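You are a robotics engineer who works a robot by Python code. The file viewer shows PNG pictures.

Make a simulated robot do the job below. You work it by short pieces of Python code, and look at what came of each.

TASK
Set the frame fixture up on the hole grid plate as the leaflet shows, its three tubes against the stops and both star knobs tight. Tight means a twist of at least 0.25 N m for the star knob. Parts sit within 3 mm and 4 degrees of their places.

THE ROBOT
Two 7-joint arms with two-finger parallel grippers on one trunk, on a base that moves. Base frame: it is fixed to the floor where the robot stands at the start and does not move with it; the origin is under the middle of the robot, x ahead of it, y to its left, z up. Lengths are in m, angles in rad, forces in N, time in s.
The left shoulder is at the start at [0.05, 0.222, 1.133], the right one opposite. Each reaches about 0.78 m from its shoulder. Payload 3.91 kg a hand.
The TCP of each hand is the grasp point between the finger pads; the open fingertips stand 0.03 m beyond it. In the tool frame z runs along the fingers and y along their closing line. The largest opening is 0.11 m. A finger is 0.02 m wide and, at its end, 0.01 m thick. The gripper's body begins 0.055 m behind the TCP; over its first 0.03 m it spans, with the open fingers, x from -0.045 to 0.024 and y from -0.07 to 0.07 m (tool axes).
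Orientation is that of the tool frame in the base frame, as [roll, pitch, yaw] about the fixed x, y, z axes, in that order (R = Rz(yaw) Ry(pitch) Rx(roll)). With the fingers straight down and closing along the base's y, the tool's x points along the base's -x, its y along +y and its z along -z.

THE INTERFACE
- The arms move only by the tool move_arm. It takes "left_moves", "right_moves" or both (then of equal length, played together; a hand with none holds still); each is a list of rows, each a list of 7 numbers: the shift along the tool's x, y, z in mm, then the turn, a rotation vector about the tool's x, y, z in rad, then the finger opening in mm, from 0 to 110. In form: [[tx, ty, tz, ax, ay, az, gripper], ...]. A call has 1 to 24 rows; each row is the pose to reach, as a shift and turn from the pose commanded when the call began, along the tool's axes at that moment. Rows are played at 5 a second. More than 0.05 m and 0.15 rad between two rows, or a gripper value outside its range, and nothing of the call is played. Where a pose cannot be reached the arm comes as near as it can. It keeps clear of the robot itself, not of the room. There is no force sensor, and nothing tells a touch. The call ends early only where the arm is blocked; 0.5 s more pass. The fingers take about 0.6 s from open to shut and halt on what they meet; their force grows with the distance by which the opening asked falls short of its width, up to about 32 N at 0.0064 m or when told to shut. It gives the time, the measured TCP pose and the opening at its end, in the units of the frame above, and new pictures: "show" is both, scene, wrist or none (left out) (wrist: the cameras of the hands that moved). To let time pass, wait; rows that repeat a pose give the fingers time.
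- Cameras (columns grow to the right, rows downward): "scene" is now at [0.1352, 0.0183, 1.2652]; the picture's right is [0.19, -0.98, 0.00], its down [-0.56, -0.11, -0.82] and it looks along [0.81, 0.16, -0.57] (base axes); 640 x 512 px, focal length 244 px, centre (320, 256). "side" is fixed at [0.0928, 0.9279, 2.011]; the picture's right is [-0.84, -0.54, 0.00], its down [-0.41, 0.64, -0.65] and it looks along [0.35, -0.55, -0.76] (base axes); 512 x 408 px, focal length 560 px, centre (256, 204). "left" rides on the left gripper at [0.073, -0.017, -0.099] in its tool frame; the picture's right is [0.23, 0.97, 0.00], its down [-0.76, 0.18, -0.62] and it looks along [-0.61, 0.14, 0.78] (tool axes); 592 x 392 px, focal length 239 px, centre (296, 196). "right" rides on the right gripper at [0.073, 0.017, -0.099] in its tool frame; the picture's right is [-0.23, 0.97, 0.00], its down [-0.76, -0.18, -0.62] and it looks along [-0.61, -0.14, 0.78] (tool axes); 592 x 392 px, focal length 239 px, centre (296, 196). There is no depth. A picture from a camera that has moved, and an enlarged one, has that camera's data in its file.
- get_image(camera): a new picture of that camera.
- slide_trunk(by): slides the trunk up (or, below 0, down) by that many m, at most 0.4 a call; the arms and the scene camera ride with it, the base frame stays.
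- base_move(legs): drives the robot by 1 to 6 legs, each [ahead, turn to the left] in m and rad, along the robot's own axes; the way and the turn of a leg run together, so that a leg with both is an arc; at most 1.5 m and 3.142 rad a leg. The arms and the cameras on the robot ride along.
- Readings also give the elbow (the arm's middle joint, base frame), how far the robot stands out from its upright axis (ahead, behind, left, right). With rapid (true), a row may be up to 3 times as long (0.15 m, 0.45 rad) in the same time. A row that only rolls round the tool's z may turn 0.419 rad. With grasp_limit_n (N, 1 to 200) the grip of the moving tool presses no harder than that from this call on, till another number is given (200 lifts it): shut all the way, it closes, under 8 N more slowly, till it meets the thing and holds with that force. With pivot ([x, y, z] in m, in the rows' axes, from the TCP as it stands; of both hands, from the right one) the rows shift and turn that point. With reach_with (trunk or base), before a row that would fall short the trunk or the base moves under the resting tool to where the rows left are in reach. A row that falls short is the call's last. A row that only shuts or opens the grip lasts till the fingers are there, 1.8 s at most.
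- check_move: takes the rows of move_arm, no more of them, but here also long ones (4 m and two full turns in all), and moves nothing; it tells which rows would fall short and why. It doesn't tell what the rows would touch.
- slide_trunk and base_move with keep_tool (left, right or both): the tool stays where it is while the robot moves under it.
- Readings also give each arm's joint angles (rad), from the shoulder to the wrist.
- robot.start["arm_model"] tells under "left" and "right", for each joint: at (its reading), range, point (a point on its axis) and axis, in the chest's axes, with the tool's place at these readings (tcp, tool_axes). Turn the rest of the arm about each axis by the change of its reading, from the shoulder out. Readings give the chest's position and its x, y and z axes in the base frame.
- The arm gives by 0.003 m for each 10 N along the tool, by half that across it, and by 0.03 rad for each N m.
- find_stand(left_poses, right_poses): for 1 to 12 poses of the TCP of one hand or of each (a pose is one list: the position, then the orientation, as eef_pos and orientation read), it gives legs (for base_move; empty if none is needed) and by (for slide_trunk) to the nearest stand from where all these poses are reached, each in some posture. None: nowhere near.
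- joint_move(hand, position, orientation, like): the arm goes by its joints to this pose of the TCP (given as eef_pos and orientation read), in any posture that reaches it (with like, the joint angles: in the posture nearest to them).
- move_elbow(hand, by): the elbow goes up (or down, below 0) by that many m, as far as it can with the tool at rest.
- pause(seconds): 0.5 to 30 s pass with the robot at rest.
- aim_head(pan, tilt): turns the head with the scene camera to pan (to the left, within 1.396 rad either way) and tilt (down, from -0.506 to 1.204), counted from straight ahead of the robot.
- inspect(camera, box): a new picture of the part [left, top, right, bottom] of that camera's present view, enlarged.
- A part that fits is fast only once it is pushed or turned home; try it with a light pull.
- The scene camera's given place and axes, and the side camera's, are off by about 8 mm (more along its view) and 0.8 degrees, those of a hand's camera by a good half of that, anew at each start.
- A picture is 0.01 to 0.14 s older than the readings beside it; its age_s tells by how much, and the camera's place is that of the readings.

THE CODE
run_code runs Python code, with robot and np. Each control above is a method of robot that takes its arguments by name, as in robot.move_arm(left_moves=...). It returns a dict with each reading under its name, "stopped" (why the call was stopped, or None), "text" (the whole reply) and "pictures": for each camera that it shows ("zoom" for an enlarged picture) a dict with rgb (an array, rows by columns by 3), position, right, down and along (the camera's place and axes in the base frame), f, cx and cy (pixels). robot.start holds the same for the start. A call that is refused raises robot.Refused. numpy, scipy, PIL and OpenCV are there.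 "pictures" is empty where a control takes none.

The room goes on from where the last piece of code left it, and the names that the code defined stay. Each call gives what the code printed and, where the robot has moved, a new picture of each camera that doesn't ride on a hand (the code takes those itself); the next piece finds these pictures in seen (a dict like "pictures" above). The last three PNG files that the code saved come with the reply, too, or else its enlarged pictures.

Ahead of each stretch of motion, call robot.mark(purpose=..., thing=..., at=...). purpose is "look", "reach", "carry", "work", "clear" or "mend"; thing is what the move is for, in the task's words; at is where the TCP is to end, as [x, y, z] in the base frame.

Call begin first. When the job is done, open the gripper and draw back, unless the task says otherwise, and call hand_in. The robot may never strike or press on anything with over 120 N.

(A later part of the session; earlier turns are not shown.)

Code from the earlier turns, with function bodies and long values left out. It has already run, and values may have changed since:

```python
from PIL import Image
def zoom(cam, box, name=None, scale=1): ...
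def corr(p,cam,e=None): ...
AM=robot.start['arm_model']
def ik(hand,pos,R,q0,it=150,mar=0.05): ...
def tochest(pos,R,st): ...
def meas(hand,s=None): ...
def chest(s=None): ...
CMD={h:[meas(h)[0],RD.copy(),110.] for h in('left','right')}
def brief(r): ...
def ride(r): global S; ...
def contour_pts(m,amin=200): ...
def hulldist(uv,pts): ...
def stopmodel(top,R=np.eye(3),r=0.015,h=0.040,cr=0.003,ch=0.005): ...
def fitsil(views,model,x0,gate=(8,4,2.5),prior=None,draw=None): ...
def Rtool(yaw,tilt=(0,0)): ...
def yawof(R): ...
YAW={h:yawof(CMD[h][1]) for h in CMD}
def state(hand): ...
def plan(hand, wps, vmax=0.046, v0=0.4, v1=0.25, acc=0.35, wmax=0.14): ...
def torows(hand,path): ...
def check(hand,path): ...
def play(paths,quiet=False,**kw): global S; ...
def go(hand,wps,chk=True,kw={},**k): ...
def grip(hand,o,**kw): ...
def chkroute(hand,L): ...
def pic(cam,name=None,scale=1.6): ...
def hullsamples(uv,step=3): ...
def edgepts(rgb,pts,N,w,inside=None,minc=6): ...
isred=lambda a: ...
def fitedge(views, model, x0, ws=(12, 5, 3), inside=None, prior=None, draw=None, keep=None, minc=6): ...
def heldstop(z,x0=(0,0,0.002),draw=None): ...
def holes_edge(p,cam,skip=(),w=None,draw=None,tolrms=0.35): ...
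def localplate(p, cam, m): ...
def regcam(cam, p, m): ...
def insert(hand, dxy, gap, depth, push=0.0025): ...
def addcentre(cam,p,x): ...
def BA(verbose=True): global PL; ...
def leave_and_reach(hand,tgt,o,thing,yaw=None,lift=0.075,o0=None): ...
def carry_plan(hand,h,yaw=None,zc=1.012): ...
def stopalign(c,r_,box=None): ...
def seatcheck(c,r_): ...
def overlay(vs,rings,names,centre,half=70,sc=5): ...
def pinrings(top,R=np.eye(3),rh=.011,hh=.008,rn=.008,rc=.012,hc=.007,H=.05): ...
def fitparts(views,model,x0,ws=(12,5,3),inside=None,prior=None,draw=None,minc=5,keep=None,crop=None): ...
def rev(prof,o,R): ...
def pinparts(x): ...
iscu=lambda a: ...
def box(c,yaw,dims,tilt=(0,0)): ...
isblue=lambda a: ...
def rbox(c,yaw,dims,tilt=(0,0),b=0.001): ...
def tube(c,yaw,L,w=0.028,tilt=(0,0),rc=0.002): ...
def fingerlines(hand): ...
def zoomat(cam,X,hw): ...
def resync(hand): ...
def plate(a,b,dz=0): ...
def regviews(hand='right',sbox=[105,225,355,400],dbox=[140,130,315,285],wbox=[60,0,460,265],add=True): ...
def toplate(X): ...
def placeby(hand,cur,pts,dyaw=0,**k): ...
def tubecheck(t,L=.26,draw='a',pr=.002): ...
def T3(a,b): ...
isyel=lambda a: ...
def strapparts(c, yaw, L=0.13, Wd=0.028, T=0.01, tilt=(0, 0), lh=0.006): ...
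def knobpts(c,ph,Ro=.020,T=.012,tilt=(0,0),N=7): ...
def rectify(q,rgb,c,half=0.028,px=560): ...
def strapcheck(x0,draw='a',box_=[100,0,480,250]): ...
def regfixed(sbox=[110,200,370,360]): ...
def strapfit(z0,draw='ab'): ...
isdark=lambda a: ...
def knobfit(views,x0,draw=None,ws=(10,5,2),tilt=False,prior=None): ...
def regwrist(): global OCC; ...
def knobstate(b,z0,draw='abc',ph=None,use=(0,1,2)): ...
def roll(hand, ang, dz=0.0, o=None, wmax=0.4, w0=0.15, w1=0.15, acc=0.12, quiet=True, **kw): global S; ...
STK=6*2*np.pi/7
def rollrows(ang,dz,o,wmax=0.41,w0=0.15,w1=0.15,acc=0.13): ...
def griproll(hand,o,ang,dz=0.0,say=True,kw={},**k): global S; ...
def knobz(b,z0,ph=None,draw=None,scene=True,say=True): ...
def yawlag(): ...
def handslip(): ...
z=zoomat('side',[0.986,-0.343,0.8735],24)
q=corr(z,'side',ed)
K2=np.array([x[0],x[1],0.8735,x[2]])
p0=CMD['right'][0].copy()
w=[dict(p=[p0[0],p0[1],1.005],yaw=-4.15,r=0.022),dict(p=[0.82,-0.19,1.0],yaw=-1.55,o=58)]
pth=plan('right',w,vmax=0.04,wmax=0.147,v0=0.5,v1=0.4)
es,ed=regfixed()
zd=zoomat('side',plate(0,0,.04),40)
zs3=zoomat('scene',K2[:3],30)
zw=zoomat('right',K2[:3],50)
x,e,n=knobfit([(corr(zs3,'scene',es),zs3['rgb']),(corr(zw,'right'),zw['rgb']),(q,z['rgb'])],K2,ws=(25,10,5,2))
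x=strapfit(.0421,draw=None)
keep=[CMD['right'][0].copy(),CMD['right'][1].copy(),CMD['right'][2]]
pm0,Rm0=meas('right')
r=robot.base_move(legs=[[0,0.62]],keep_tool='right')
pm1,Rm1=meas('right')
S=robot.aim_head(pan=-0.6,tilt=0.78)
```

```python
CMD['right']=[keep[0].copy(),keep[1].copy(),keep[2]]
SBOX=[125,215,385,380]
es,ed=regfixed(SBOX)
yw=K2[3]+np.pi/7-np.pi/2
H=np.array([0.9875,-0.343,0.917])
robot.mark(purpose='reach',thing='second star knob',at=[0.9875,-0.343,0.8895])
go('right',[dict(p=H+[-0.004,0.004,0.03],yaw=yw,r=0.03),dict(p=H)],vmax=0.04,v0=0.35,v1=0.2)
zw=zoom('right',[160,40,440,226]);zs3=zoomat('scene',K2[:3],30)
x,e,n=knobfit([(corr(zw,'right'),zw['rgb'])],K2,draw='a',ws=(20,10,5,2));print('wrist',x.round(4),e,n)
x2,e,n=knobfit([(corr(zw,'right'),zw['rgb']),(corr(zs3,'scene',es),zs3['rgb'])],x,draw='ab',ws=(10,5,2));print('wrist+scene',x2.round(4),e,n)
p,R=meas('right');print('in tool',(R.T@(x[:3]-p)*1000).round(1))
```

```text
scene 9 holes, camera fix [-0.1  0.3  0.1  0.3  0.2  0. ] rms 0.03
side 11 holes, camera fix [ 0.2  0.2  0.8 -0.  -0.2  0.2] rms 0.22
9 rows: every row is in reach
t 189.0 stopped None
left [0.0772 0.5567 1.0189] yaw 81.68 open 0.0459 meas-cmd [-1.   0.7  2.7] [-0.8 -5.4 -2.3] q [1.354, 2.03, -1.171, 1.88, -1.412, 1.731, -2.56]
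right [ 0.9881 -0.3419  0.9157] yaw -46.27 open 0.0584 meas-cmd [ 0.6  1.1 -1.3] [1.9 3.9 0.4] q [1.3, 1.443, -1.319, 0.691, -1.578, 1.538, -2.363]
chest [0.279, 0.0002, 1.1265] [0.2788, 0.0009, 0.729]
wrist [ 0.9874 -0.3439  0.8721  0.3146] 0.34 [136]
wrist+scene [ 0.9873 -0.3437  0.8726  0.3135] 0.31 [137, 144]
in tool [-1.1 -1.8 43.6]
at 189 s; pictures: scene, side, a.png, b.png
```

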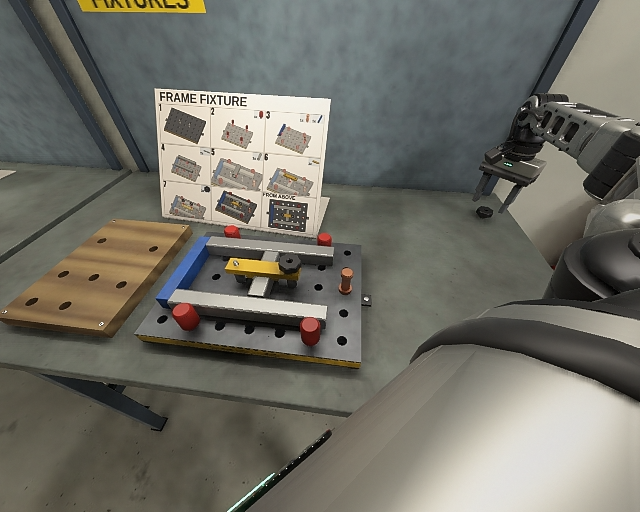

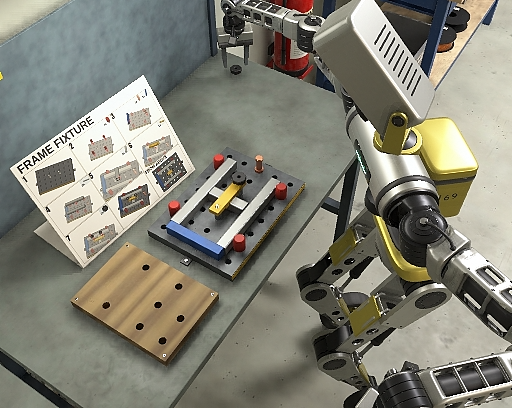

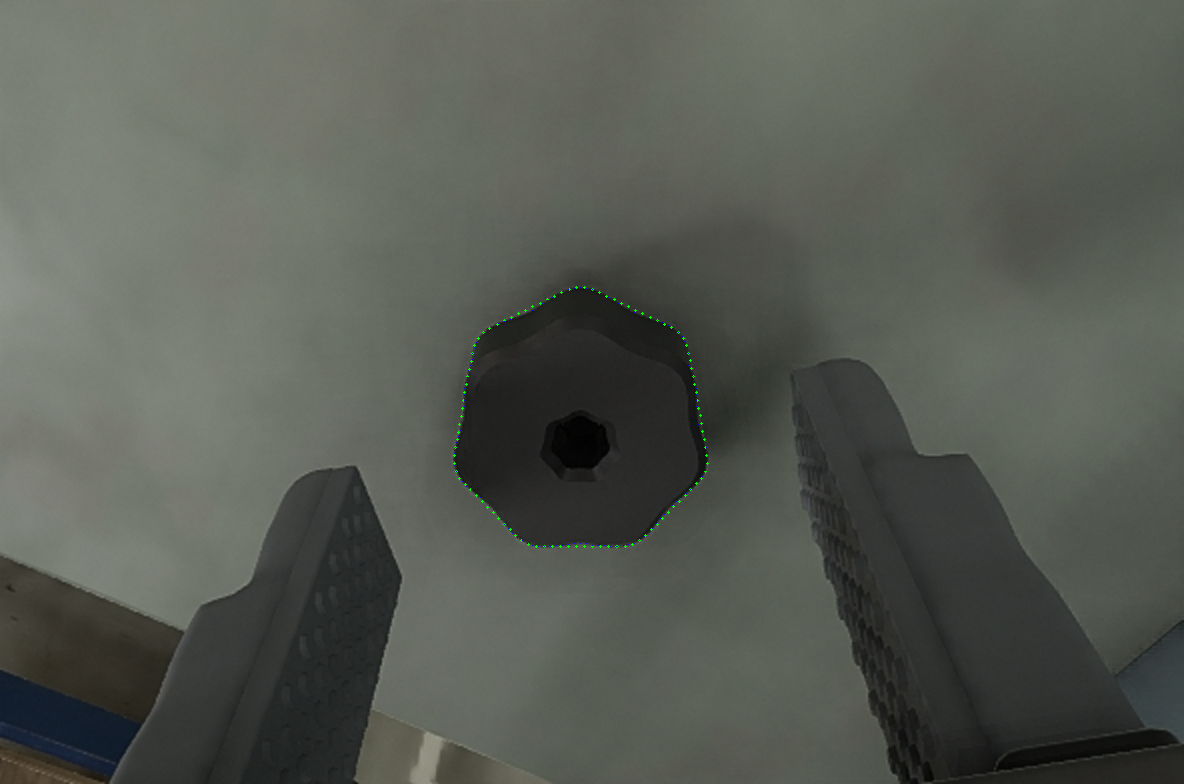

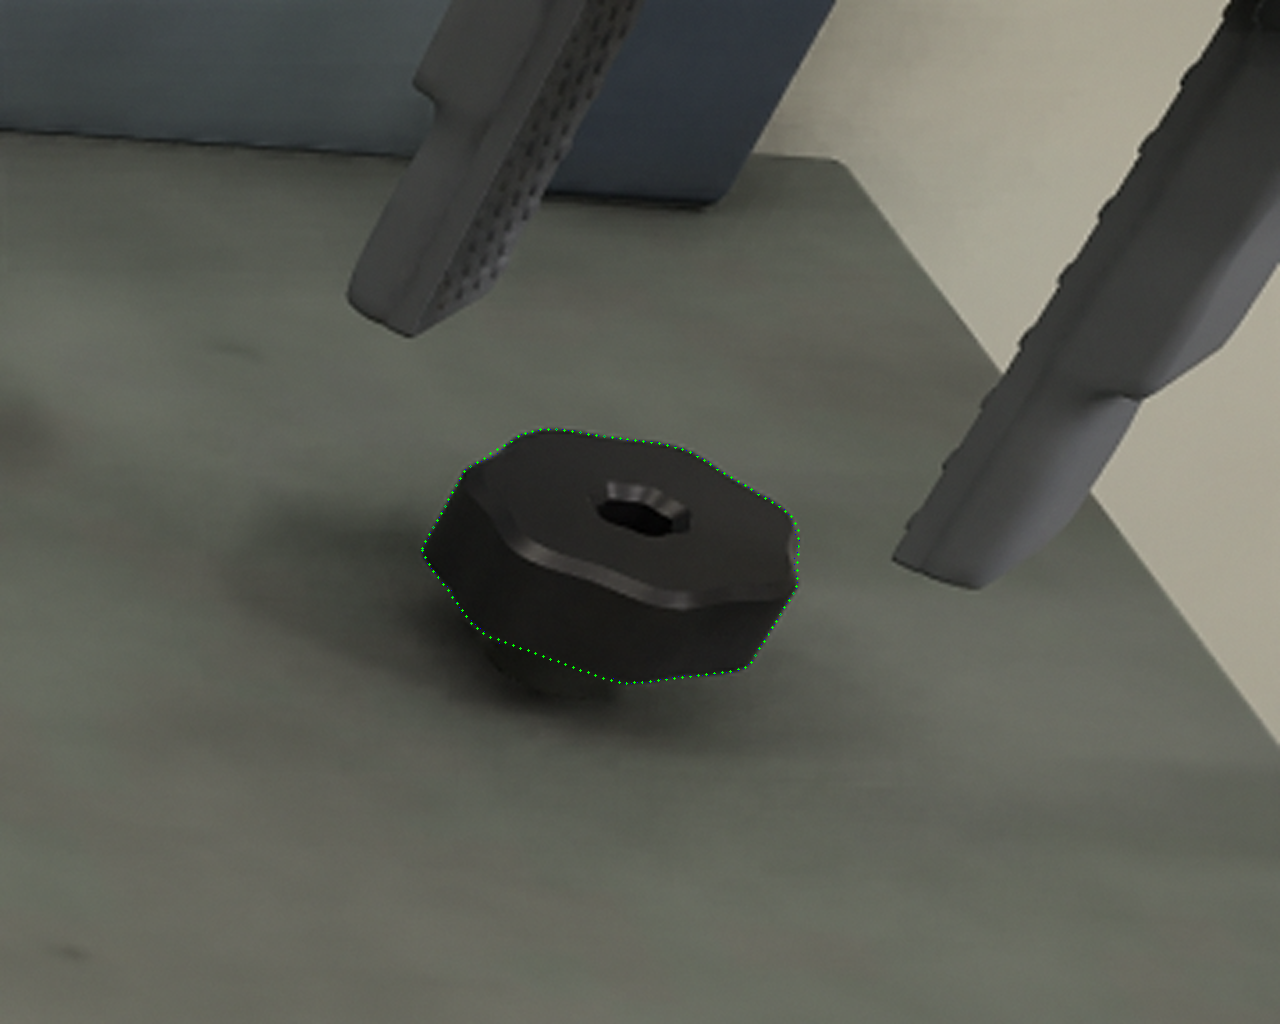

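```python
d=R@np.array([-0.0009,-0.0026,0.0268])
T=CMD['right'][0]+d;print(T)
robot.mark(purpose='reach',thing='second star knob',at=[float(t) for t in T])
go('right',[dict(p=T,o=52)],chk=False,vmax=0.014,v0=0.5,v1=0.3)
grip('right',0,quiet=True,grasp_limit_n=20);print(S['right_opening'])
zw=zoom('right',[200,80,400,212]);p,R=meas('right')
x,e,n=knobfit([(corr(zw,'right'),zw['rgb'])],[*(p+R@[0,0,.0165]),K2[3]],draw='a',ws=(12,6,3,2));print(x.round(4),e,n,'in tool',(R.T@(x[:3]-p)*1000).round(1));KPH=x[3]-YAW['right'];print(KPH);brief(S)
```

```text
[ 0.9861 -0.3454  0.8902]
t 190.3 stopped None
left [0.0773 0.5567 1.0188] yaw 81.68 open 0.0459 meas-cmd [-0.9  0.7  2.6] [-0.8 -5.4 -2.3] q [1.354, 2.03, -1.171, 1.88, -1.412, 1.731, -2.56]
right [ 0.9861 -0.3452  0.8887] yaw -46.27 open 0.0524 meas-cmd [-0.   0.2 -1.5] [1.2 4.6 0.4] q [1.213, 1.436, -1.344, 0.677, -1.503, 1.459, -2.375]
chest [0.279, 0.0002, 1.1265] [0.2788, 0.0009, 0.729]
0.0366
[ 0.9875 -0.3453  0.8721  0.3217] 0.72 [212] in tool [-1.   1.1 16.4]
1.1296461464032261
t 191.3 stopped None
left [0.0773 0.5567 1.0189] yaw 81.68 open 0.0459 meas-cmd [-0.9  0.7  2.7] [-0.8 -5.4 -2.3] q [1.354, 2.03, -1.171, 1.88, -1.412, 1.731, -2.56]
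right [ 0.9861 -0.3454  0.8886] yaw -46.27 open 0.0366 meas-cmd [-0.  -0.  -1.6] [1.2 4.6 0.4] q [1.213, 1.436, -1.344, 0.677, -1.503, 1.459, -2.375]
chest [0.2791, 0.0002, 1.1265] [0.2788, 0.0009, 0.729]
at 191 s; pictures: scene, side, a.png
```

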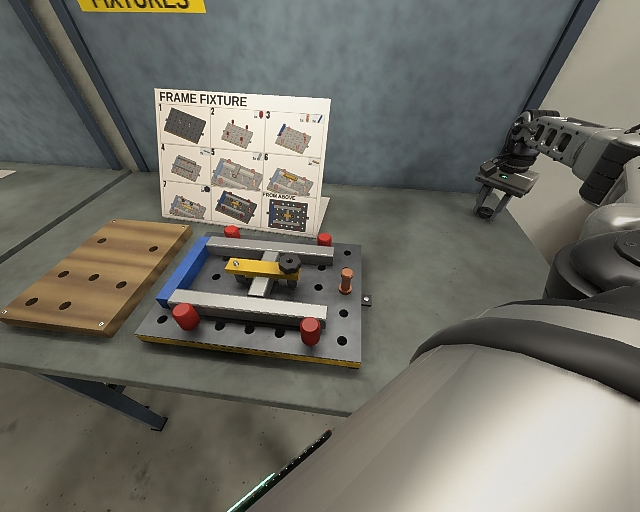

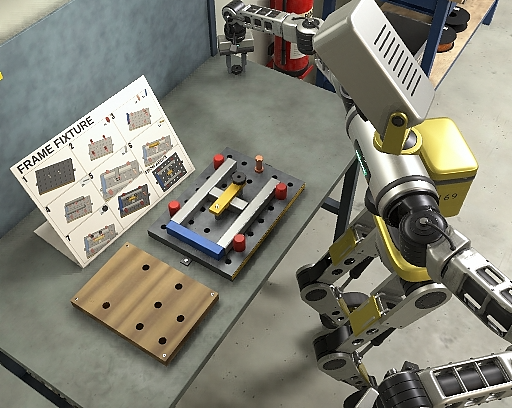

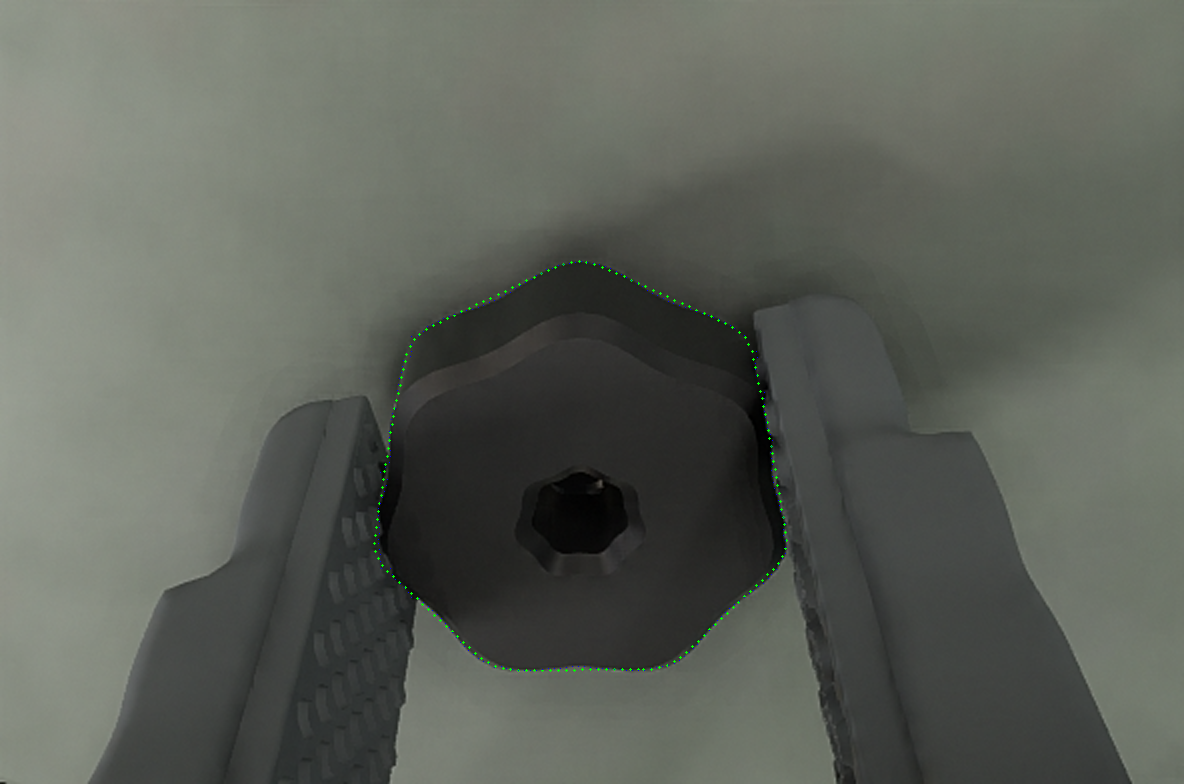

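```python
Hs=plate(0,0.05,0.0975);pk=CMD['right'][0].copy()
def qalong(pth):
    qq=np.array(S['right_joint angles']);cp,cR=chest();hd=np.arctan2(cR[1,0],cR[0,0]);out=[]
    for v in pth:
        pc,Rc=tochest(v[:3],Rtool(v[3]),[cp[0],cp[1],hd,cp[2]]);qq,er=ik('right',pc,Rc,qq);out.append([*qq,er])
    return np.array(out)
yf=1.5
w=[dict(p=pk+[-0.005,0.005,0.05],r=0.03),dict(p=[0.80,-0.03,1.005],yaw=0.42,r=0.08),dict(p=[Hs[0],Hs[1],1.005],yaw=yf-0.05,r=0.025),dict(p=Hs,yaw=yf)]
pth=plan('right',w,vmax=0.042,wmax=0.145,v0=0.3,v1=0.2);Q=qalong(pth);print(np.concatenate([pth[:,:4],Q],1).round(2));check('right',pth);print(AM['right']['range'])
```

```text
[[ 0.98 -0.34  0.9  -0.81  1.25  1.46 -1.33  0.71 -1.54  1.49 -2.36  0.  ]
 [ 0.98 -0.34  0.93 -0.8   1.31  1.49 -1.3   0.79 -1.59  1.56 -2.32  0.  ]
 [ 0.96 -0.31  0.95 -0.68  1.33  1.58 -1.29  1.04 -1.59  1.6  -2.27  0.  ]
 [ 0.94 -0.27  0.95 -0.54  1.33  1.63 -1.29  1.25 -1.57  1.61 -2.25  0.  ]
 [ 0.92 -0.24  0.96 -0.4   1.33  1.65 -1.28  1.42 -1.56  1.63 -2.24  0.  ]
 [ 0.9  -0.2   0.97 -0.27  1.35  1.66 -1.26  1.56 -1.55  1.66 -2.24  0.  ]
 [ 0.88 -0.17  0.98 -0.13  1.36  1.64 -1.24  1.68 -1.54  1.68 -2.24  0.  ]
 [ 0.86 -0.13  0.98  0.01  1.37  1.6  -1.22  1.79 -1.53  1.72 -2.24  0.  ]
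 [ 0.84 -0.1   0.99  0.15  1.39  1.54 -1.21  1.87 -1.52  1.75 -2.23  0.  ]
 [ 0.82 -0.06  1.    0.29  1.41  1.46 -1.19  1.93 -1.51  1.78 -2.24  0.  ]
 [ 0.8  -0.03  1.    0.43  1.43  1.37 -1.18  1.97 -1.5   1.81 -2.24  0.  ]
 [ 0.78  0.01  1.    0.58  1.44  1.26 -1.18  1.99 -1.5   1.83 -2.25  0.  ]
 [ 0.76  0.04  1.    0.72  1.45  1.14 -1.19  2.   -1.5   1.84 -2.28  0.  ]
 [ 0.74  0.08  1.    0.86  1.46  1.02 -1.2   1.98 -1.51  1.85 -2.32  0.  ]
 [ 0.72  0.11  1.    1.01  1.47  0.9  -1.22  1.95 -1.52  1.85 -2.37  0.  ]
 [ 0.7   0.14  1.    1.15  1.49  0.77 -1.23  1.9  -1.54  1.85 -2.44  0.  ]
 [ 0.69  0.18  1.    1.29  1.5   0.64 -1.25  1.83 -1.56  1.85 -2.52  0.  ]
 [ 0.67  0.21  1.    1.42  1.5   0.54 -1.27  1.76 -1.58  1.84 -2.61  0.  ]
 [ 0.66  0.22  0.98  1.49  1.48  0.51 -1.3   1.75 -1.61  1.81 -2.68  0.  ]
 [ 0.66  0.22  0.98  1.5   1.46  0.52 -1.31  1.76 -1.63  1.79 -2.69  0.  ]]
20 rows: every row is in reach
[[-1.15192, 2.96706], [-0.40143, 2.56563], [-2.56563, 2.56563], [0.03491, 2.51327], [-2.86234, 2.86234], [-2.00713, 2.00713], [-3.00197, 3.00197]]
at 191 s; pictures: scene, side
```

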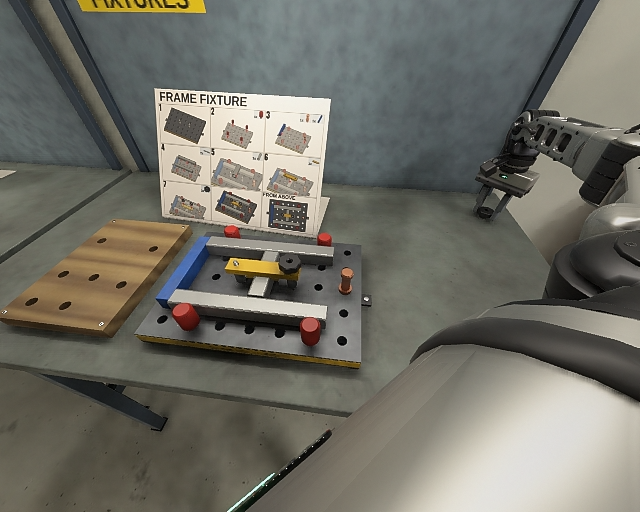

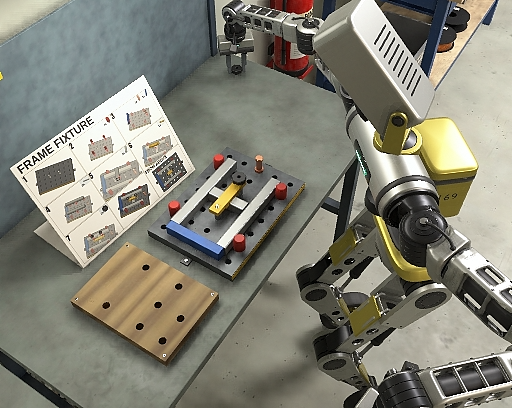

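```python
robot.mark(purpose='carry',thing='second star knob',at=[float(t) for t in Hs])
play({'right':pth})
pic('right','c.png')
try: es,ed=regfixed(SBOX)
except Exception as e: print(e)
p,R=meas('right');print('tcp plate',(toplate(p)*1000).round(2),'predicted knob',(toplate(p+R@[-.001,.0011,.0164])*1000).round(2))
zd3=zoomat('side',plate(0,.05,.07),42);Image.fromarray(zd3['rgb']).resize((1024,816)).save('a.png')
zs3=zoomat('scene',plate(0,.05,.07),53);Image.fromarray(zs3['rgb']).save('b.png')
```

```text
t 195.7 stopped None
left [0.0773 0.5567 1.0188] yaw 81.68 open 0.0459 meas-cmd [-0.9  0.7  2.6] [-0.5 -3.4 -2.3] q [1.344, 2.03, -1.161, 1.878, -1.408, 1.731, -2.56]
right [0.6643 0.2179 0.975 ] yaw 86.26 open 0.0363 meas-cmd [-0.6  0.9 -0.1] [-0.5  5.7  5.6] q [1.566, 0.531, -1.436, 1.754, -1.546, 1.7, -2.693]
chest [0.2802, -0.0009, 1.1256] [0.2788, 0.0009, 0.729]
scene 8 holes, camera fix [ 0.   0.1 -0.  -0.1  0.2 -0. ] rms 0.03
side 10 holes, camera fix [ 0.   0.1  0.9 -0.1 -0.   0.2] rms 0.25
tcp plate [-0.64 50.87 97.43] predicted knob [-1.76 51.93 81.04]
at 196 s; pictures: scene, side, c.png, a.png, b.png
```

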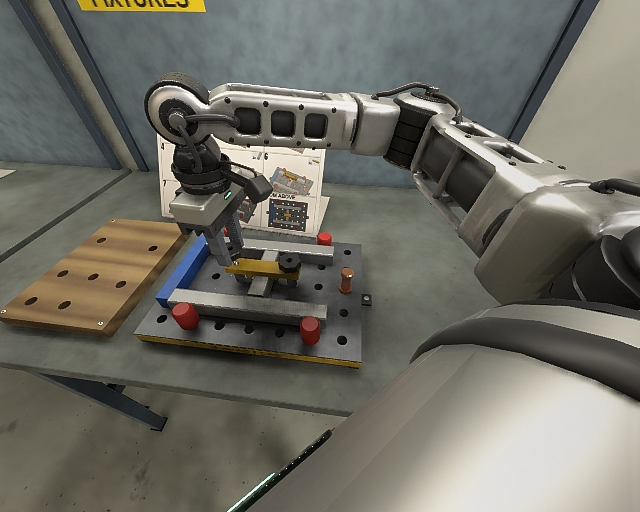

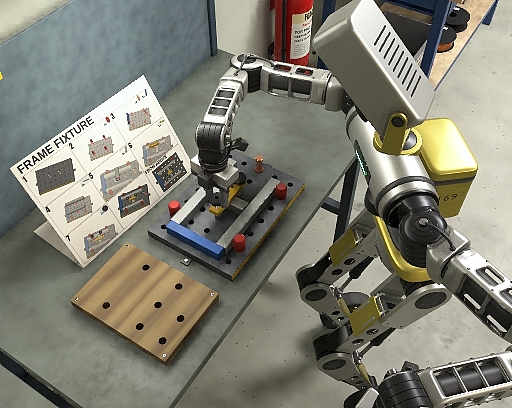

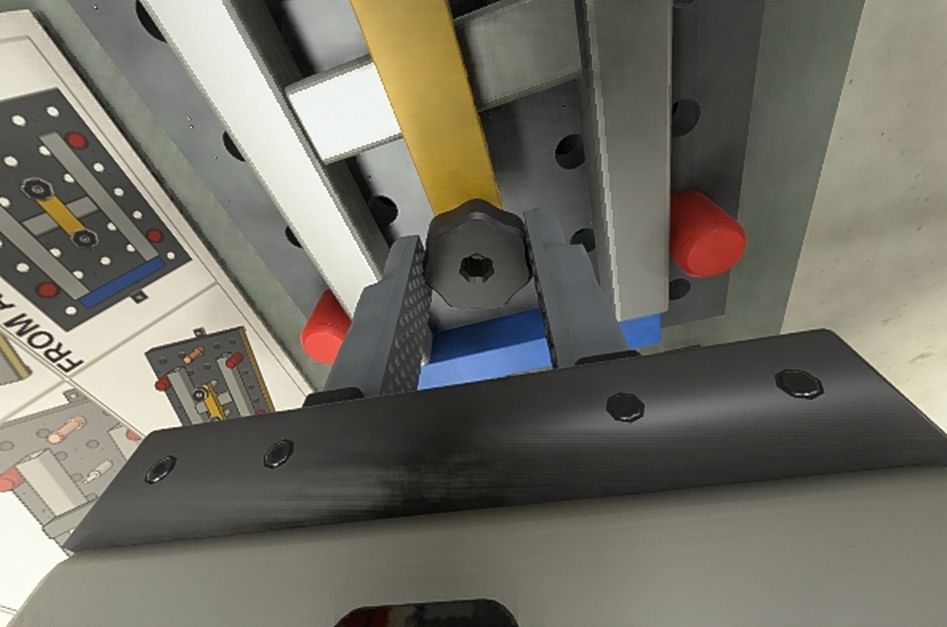

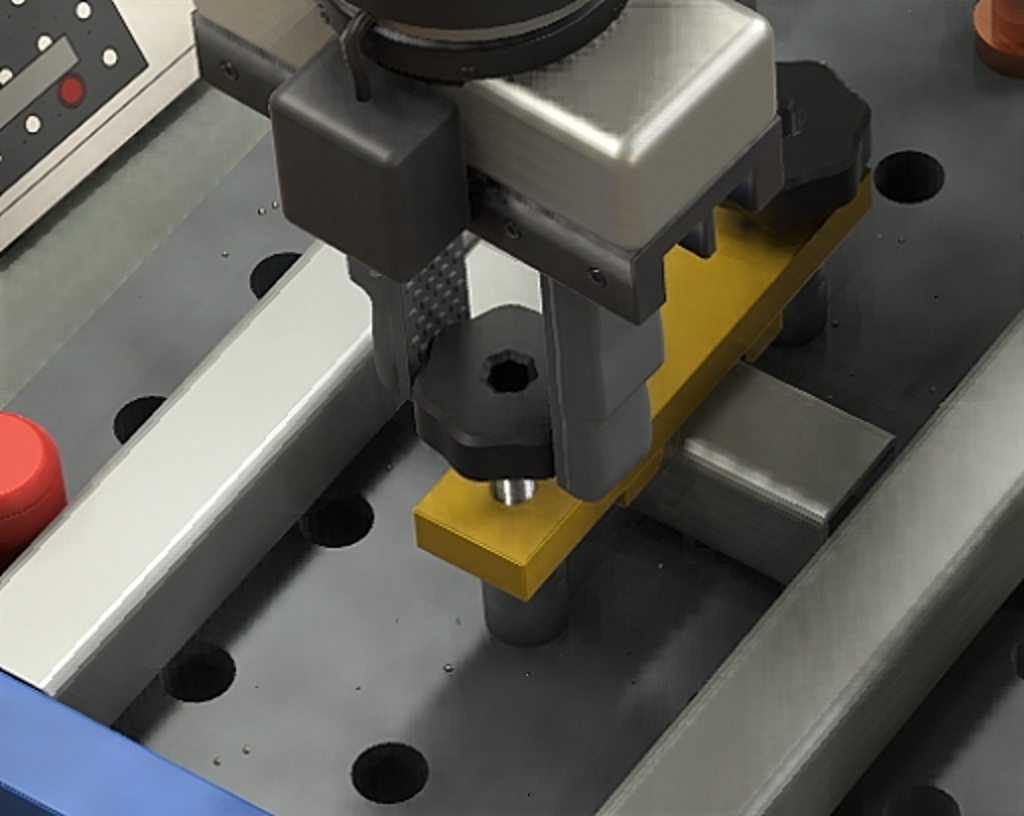

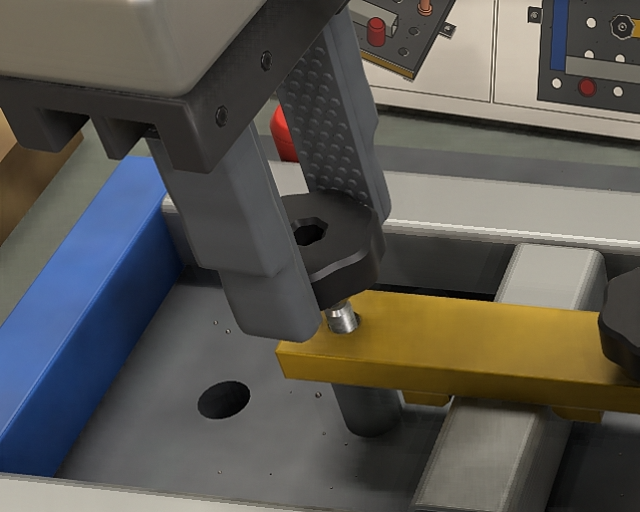

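```python
zw=zoom('right',[200,80,400,212]);el=regwrist()
c=p+R@[-.001,.0011,.0164];ph=KPH+YAW['right']
vw=(corr(zw,'right',el),zw['rgb']);vs=(corr(zs3,'scene',es),zs3['rgb']);vd=(corr(zd3,'side',ed),zd3['rgb'])
for nm,v,dr in(('wrist raw',[(corr(zw,'right'),zw['rgb'])],None),('wrist reg',[vw],None),('fixed',[vs,vd],None),('all',[vw,vs,vd],'abc')):
    x,e,n=knobfit(v,[*c,ph],draw=dr,ws=(10,6,3,2));print(nm,(toplate(x[:3])*1000).round(2),round(x[3]-ph,3),e,n,(R.T@(x[:3]-p)*1000).round(1))
```

```text
right 4 holes, camera fix [ 0.6 -2.4  0.1 -0.1  0.1 -1.6] rms 0.12
wrist raw [-0.08 52.47 82.51] 0.006 0.63 [217] [-1.7 -0.5 14.9]
wrist reg [-1.15 50.89 80.97] 0.006 0.63 [216] [-0.   0.4 16.5]
fixed [-1.36 51.05 80.73] -0.013 0.38 [77, 82] [-0.1  0.6 16.7]
all [-1.14 51.02 80.64] 0.002 0.62 [214, 78, 83] [-0.1  0.4 16.8]
at 196 s; pictures: a.png, b.png, c.png
```

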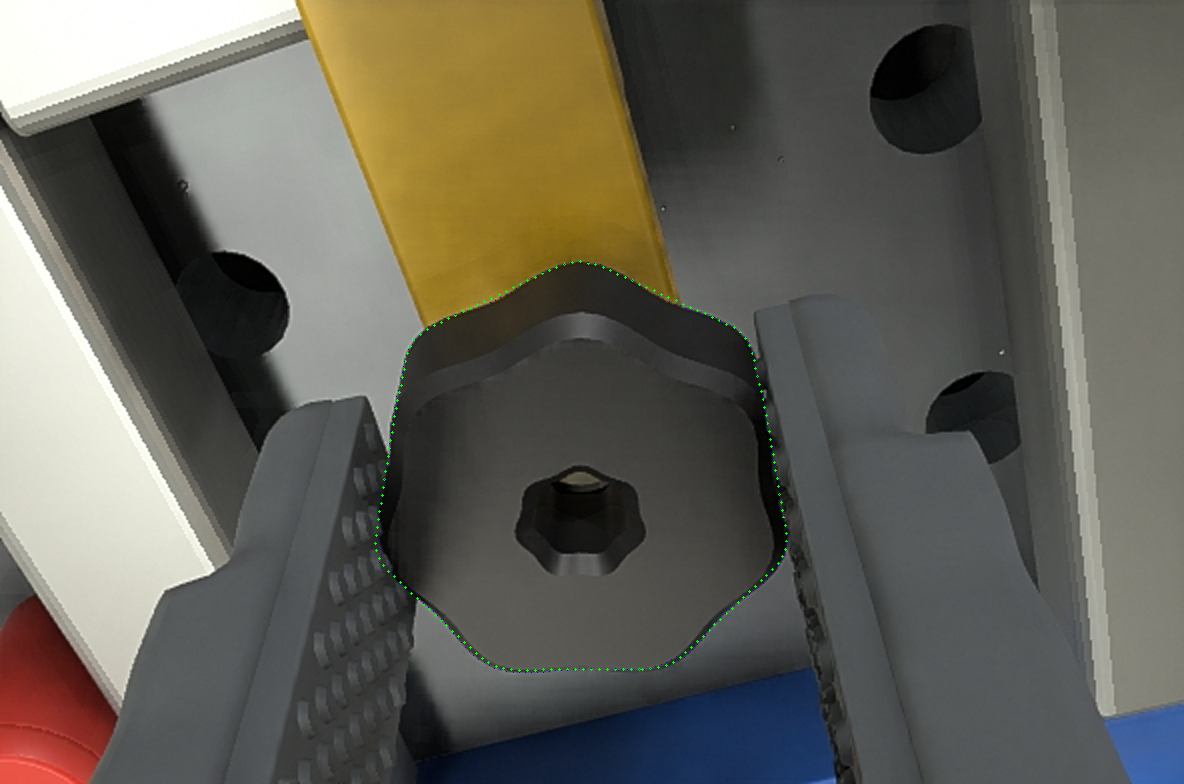

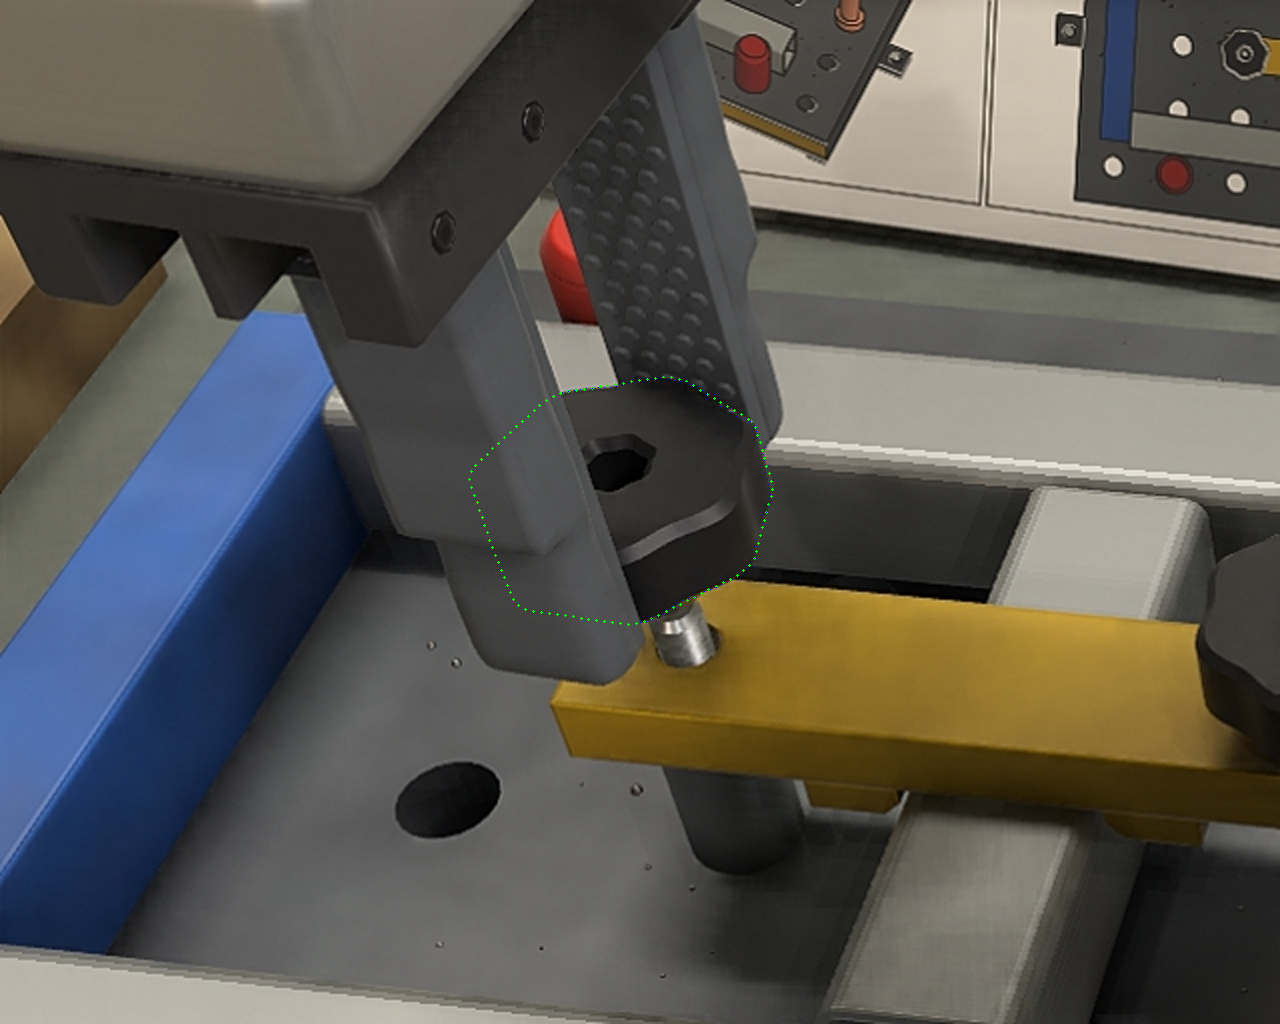

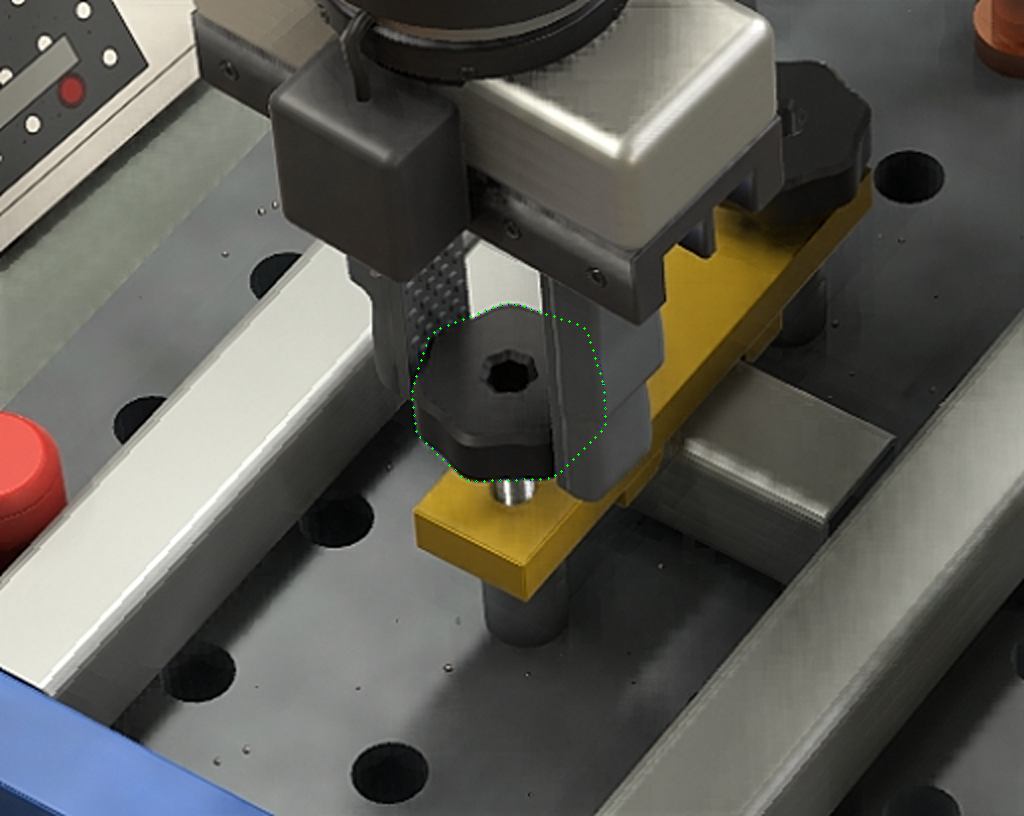

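```python
cur=np.array([-1.2,51.0,80.7])
robot.mark(purpose='carry',thing='second star knob',at=[float(t) for t in plate(0,0.05,0.0853)])
placeby('right',cur,[[-0.1,50.1,76.5],[-0.1,50.1,68.5]],vmax=0.004,v0=0.6,v1=0.4)
p,R=meas('right');print('tcp plate',(toplate(p)*1000).round(2))
es,ed=regfixed(SBOX)
x=knobstate(0.05,0.0695)
```

```text
t 197.0 stopped None
left [0.0771 0.5568 1.0188] yaw 81.68 open 0.0459 meas-cmd [-1.1  0.8  2.6] [-0.8 -5.4 -2.3] q [1.344, 2.03, -1.161, 1.878, -1.408, 1.733, -2.56]
right [0.6646 0.2161 0.9633] yaw 86.09 open 0.0362 meas-cmd [-1.4 -0.   0.4] [0.2 1.6 2.6] q [1.545, 0.538, -1.447, 1.759, -1.569, 1.682, -2.695]
chest [0.28, -0.0008, 1.1256] [0.2788, 0.0009, 0.729]
tcp plate [-0.34 49.06 85.73]
scene 8 holes, camera fix [-0.   0.   0.1 -0.2  0.1  0. ] rms 0.02
side 10 holes, camera fix [ 0.1  0.   0.9 -0.1 -0.1  0.3] rms 0.25
right 3 holes, camera fix [-0.4 -1.9  0.4 -1.6  0.   0.1] rms 0.12
knob top [ 0.02 49.97 69.49] phase-yaw 1.132 ref 1.13 0.54 [218, 80, 84] in tool [-0.9 -0.3 16.2]
at 197 s; pictures: scene, side, a.png, b.png, c.png
```

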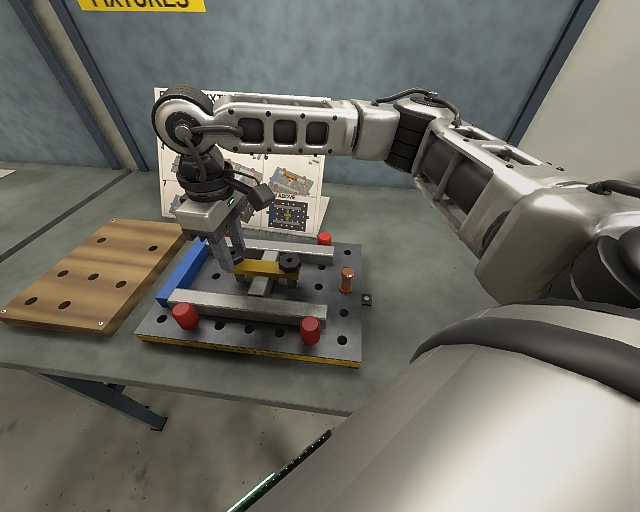

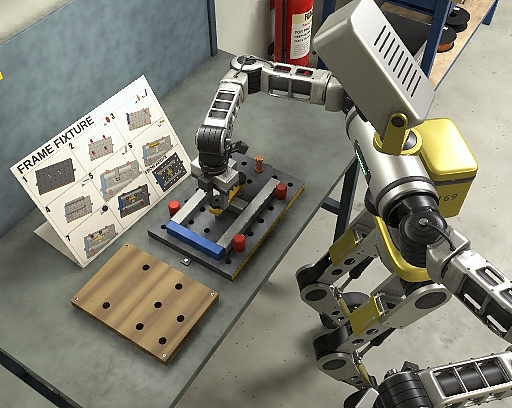

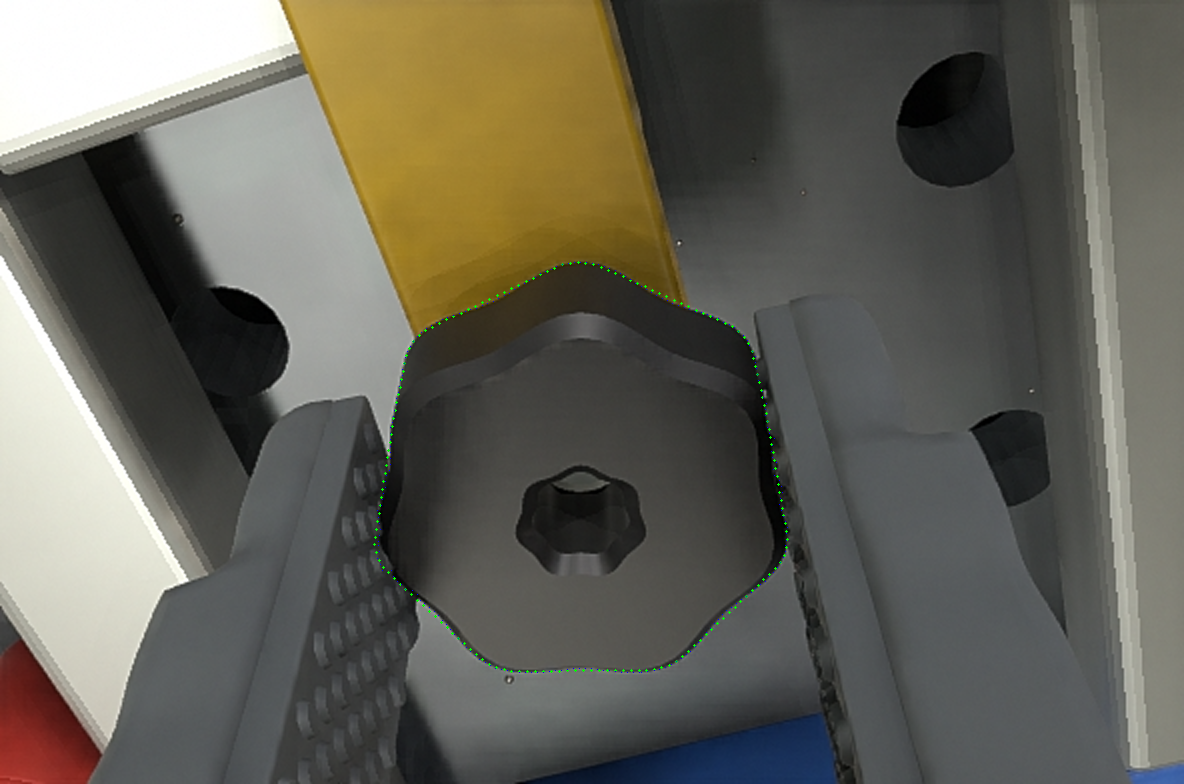

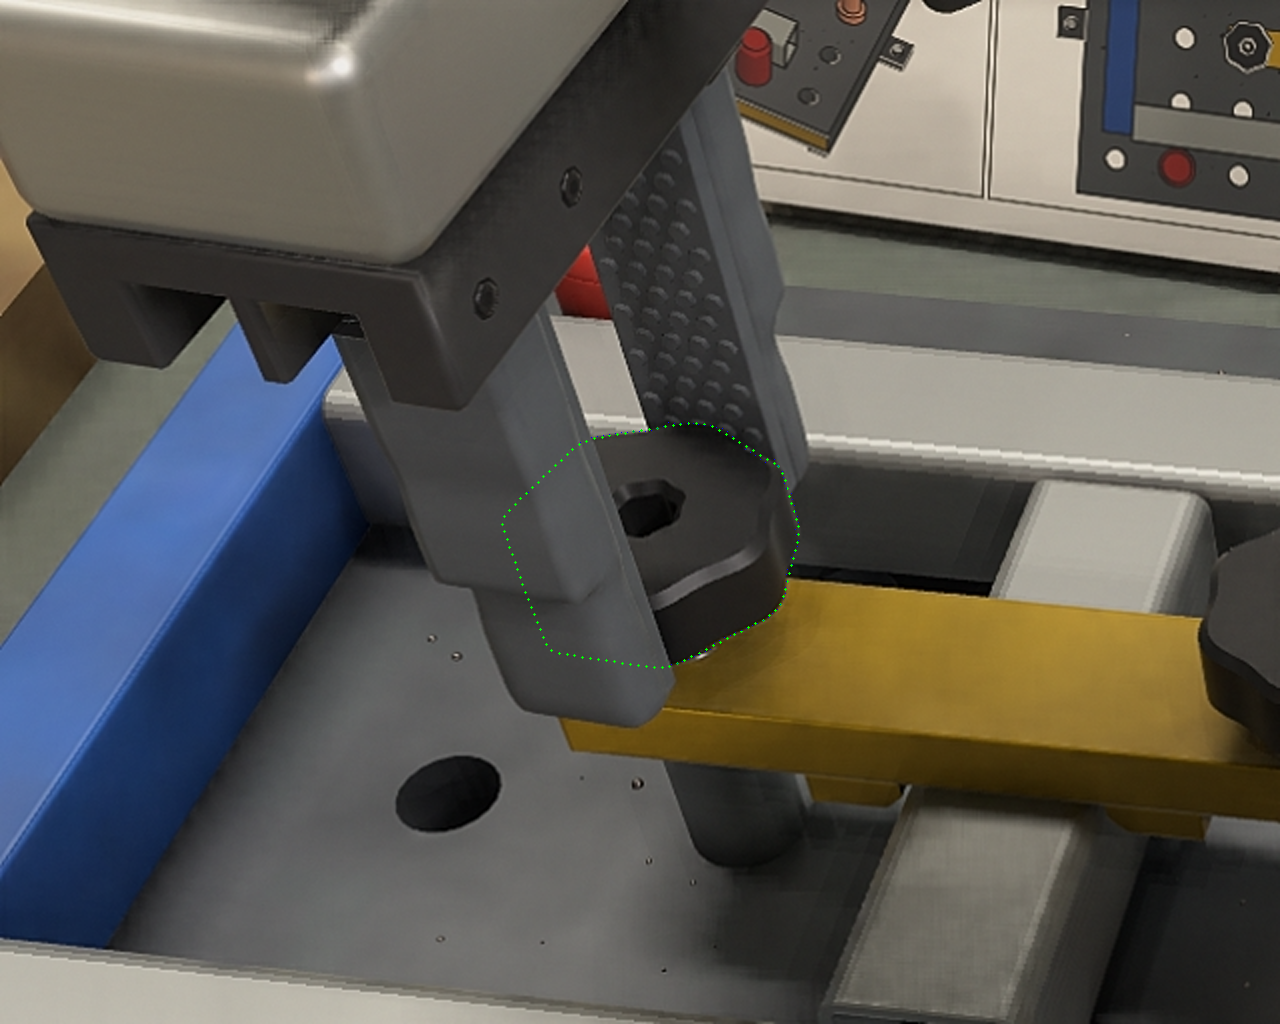

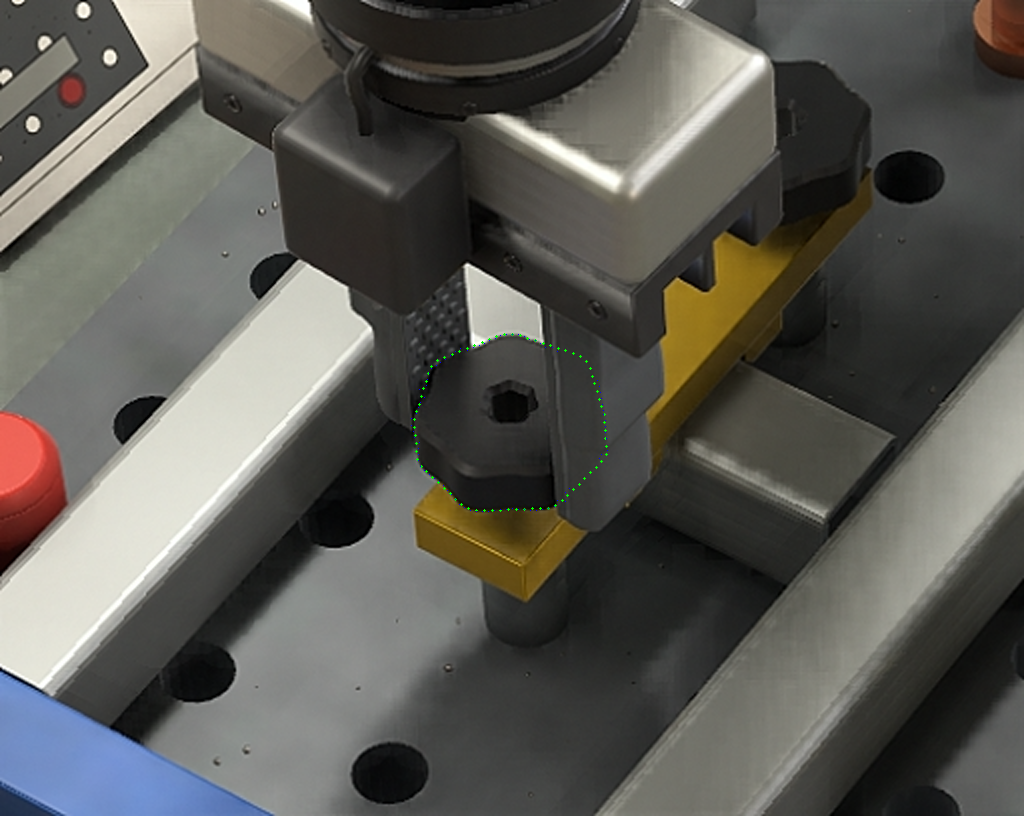

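```python
robot.mark(purpose='work',thing='second star knob',at=[float(t) for t in plate(0,0.05,0.0802)])
roll('right',STK,dz=1.8,grasp_limit_n=20)
print(knobz(0.05,0.0685,draw='ab'))
```

```text
rolled 5.386 rows 16 stopped None open 0.0364 lag mm [-0.1  0.9  1.8] mrad [ 4.1 -0.9  6. ] q7 2.688 z 0.9629
knob top mm 68.24 phase -0.03 0.49 [96, 74] | in hand [-1.7 -1.1 17.6] slip -0.003 0.68
(np.float64(68.24097217240433), np.float64(-2.786095727092042), array([ 0.6654,  0.219 ,  0.9453, -2.7525]))
at 200 s; pictures: scene, side, a.png, b.png
```

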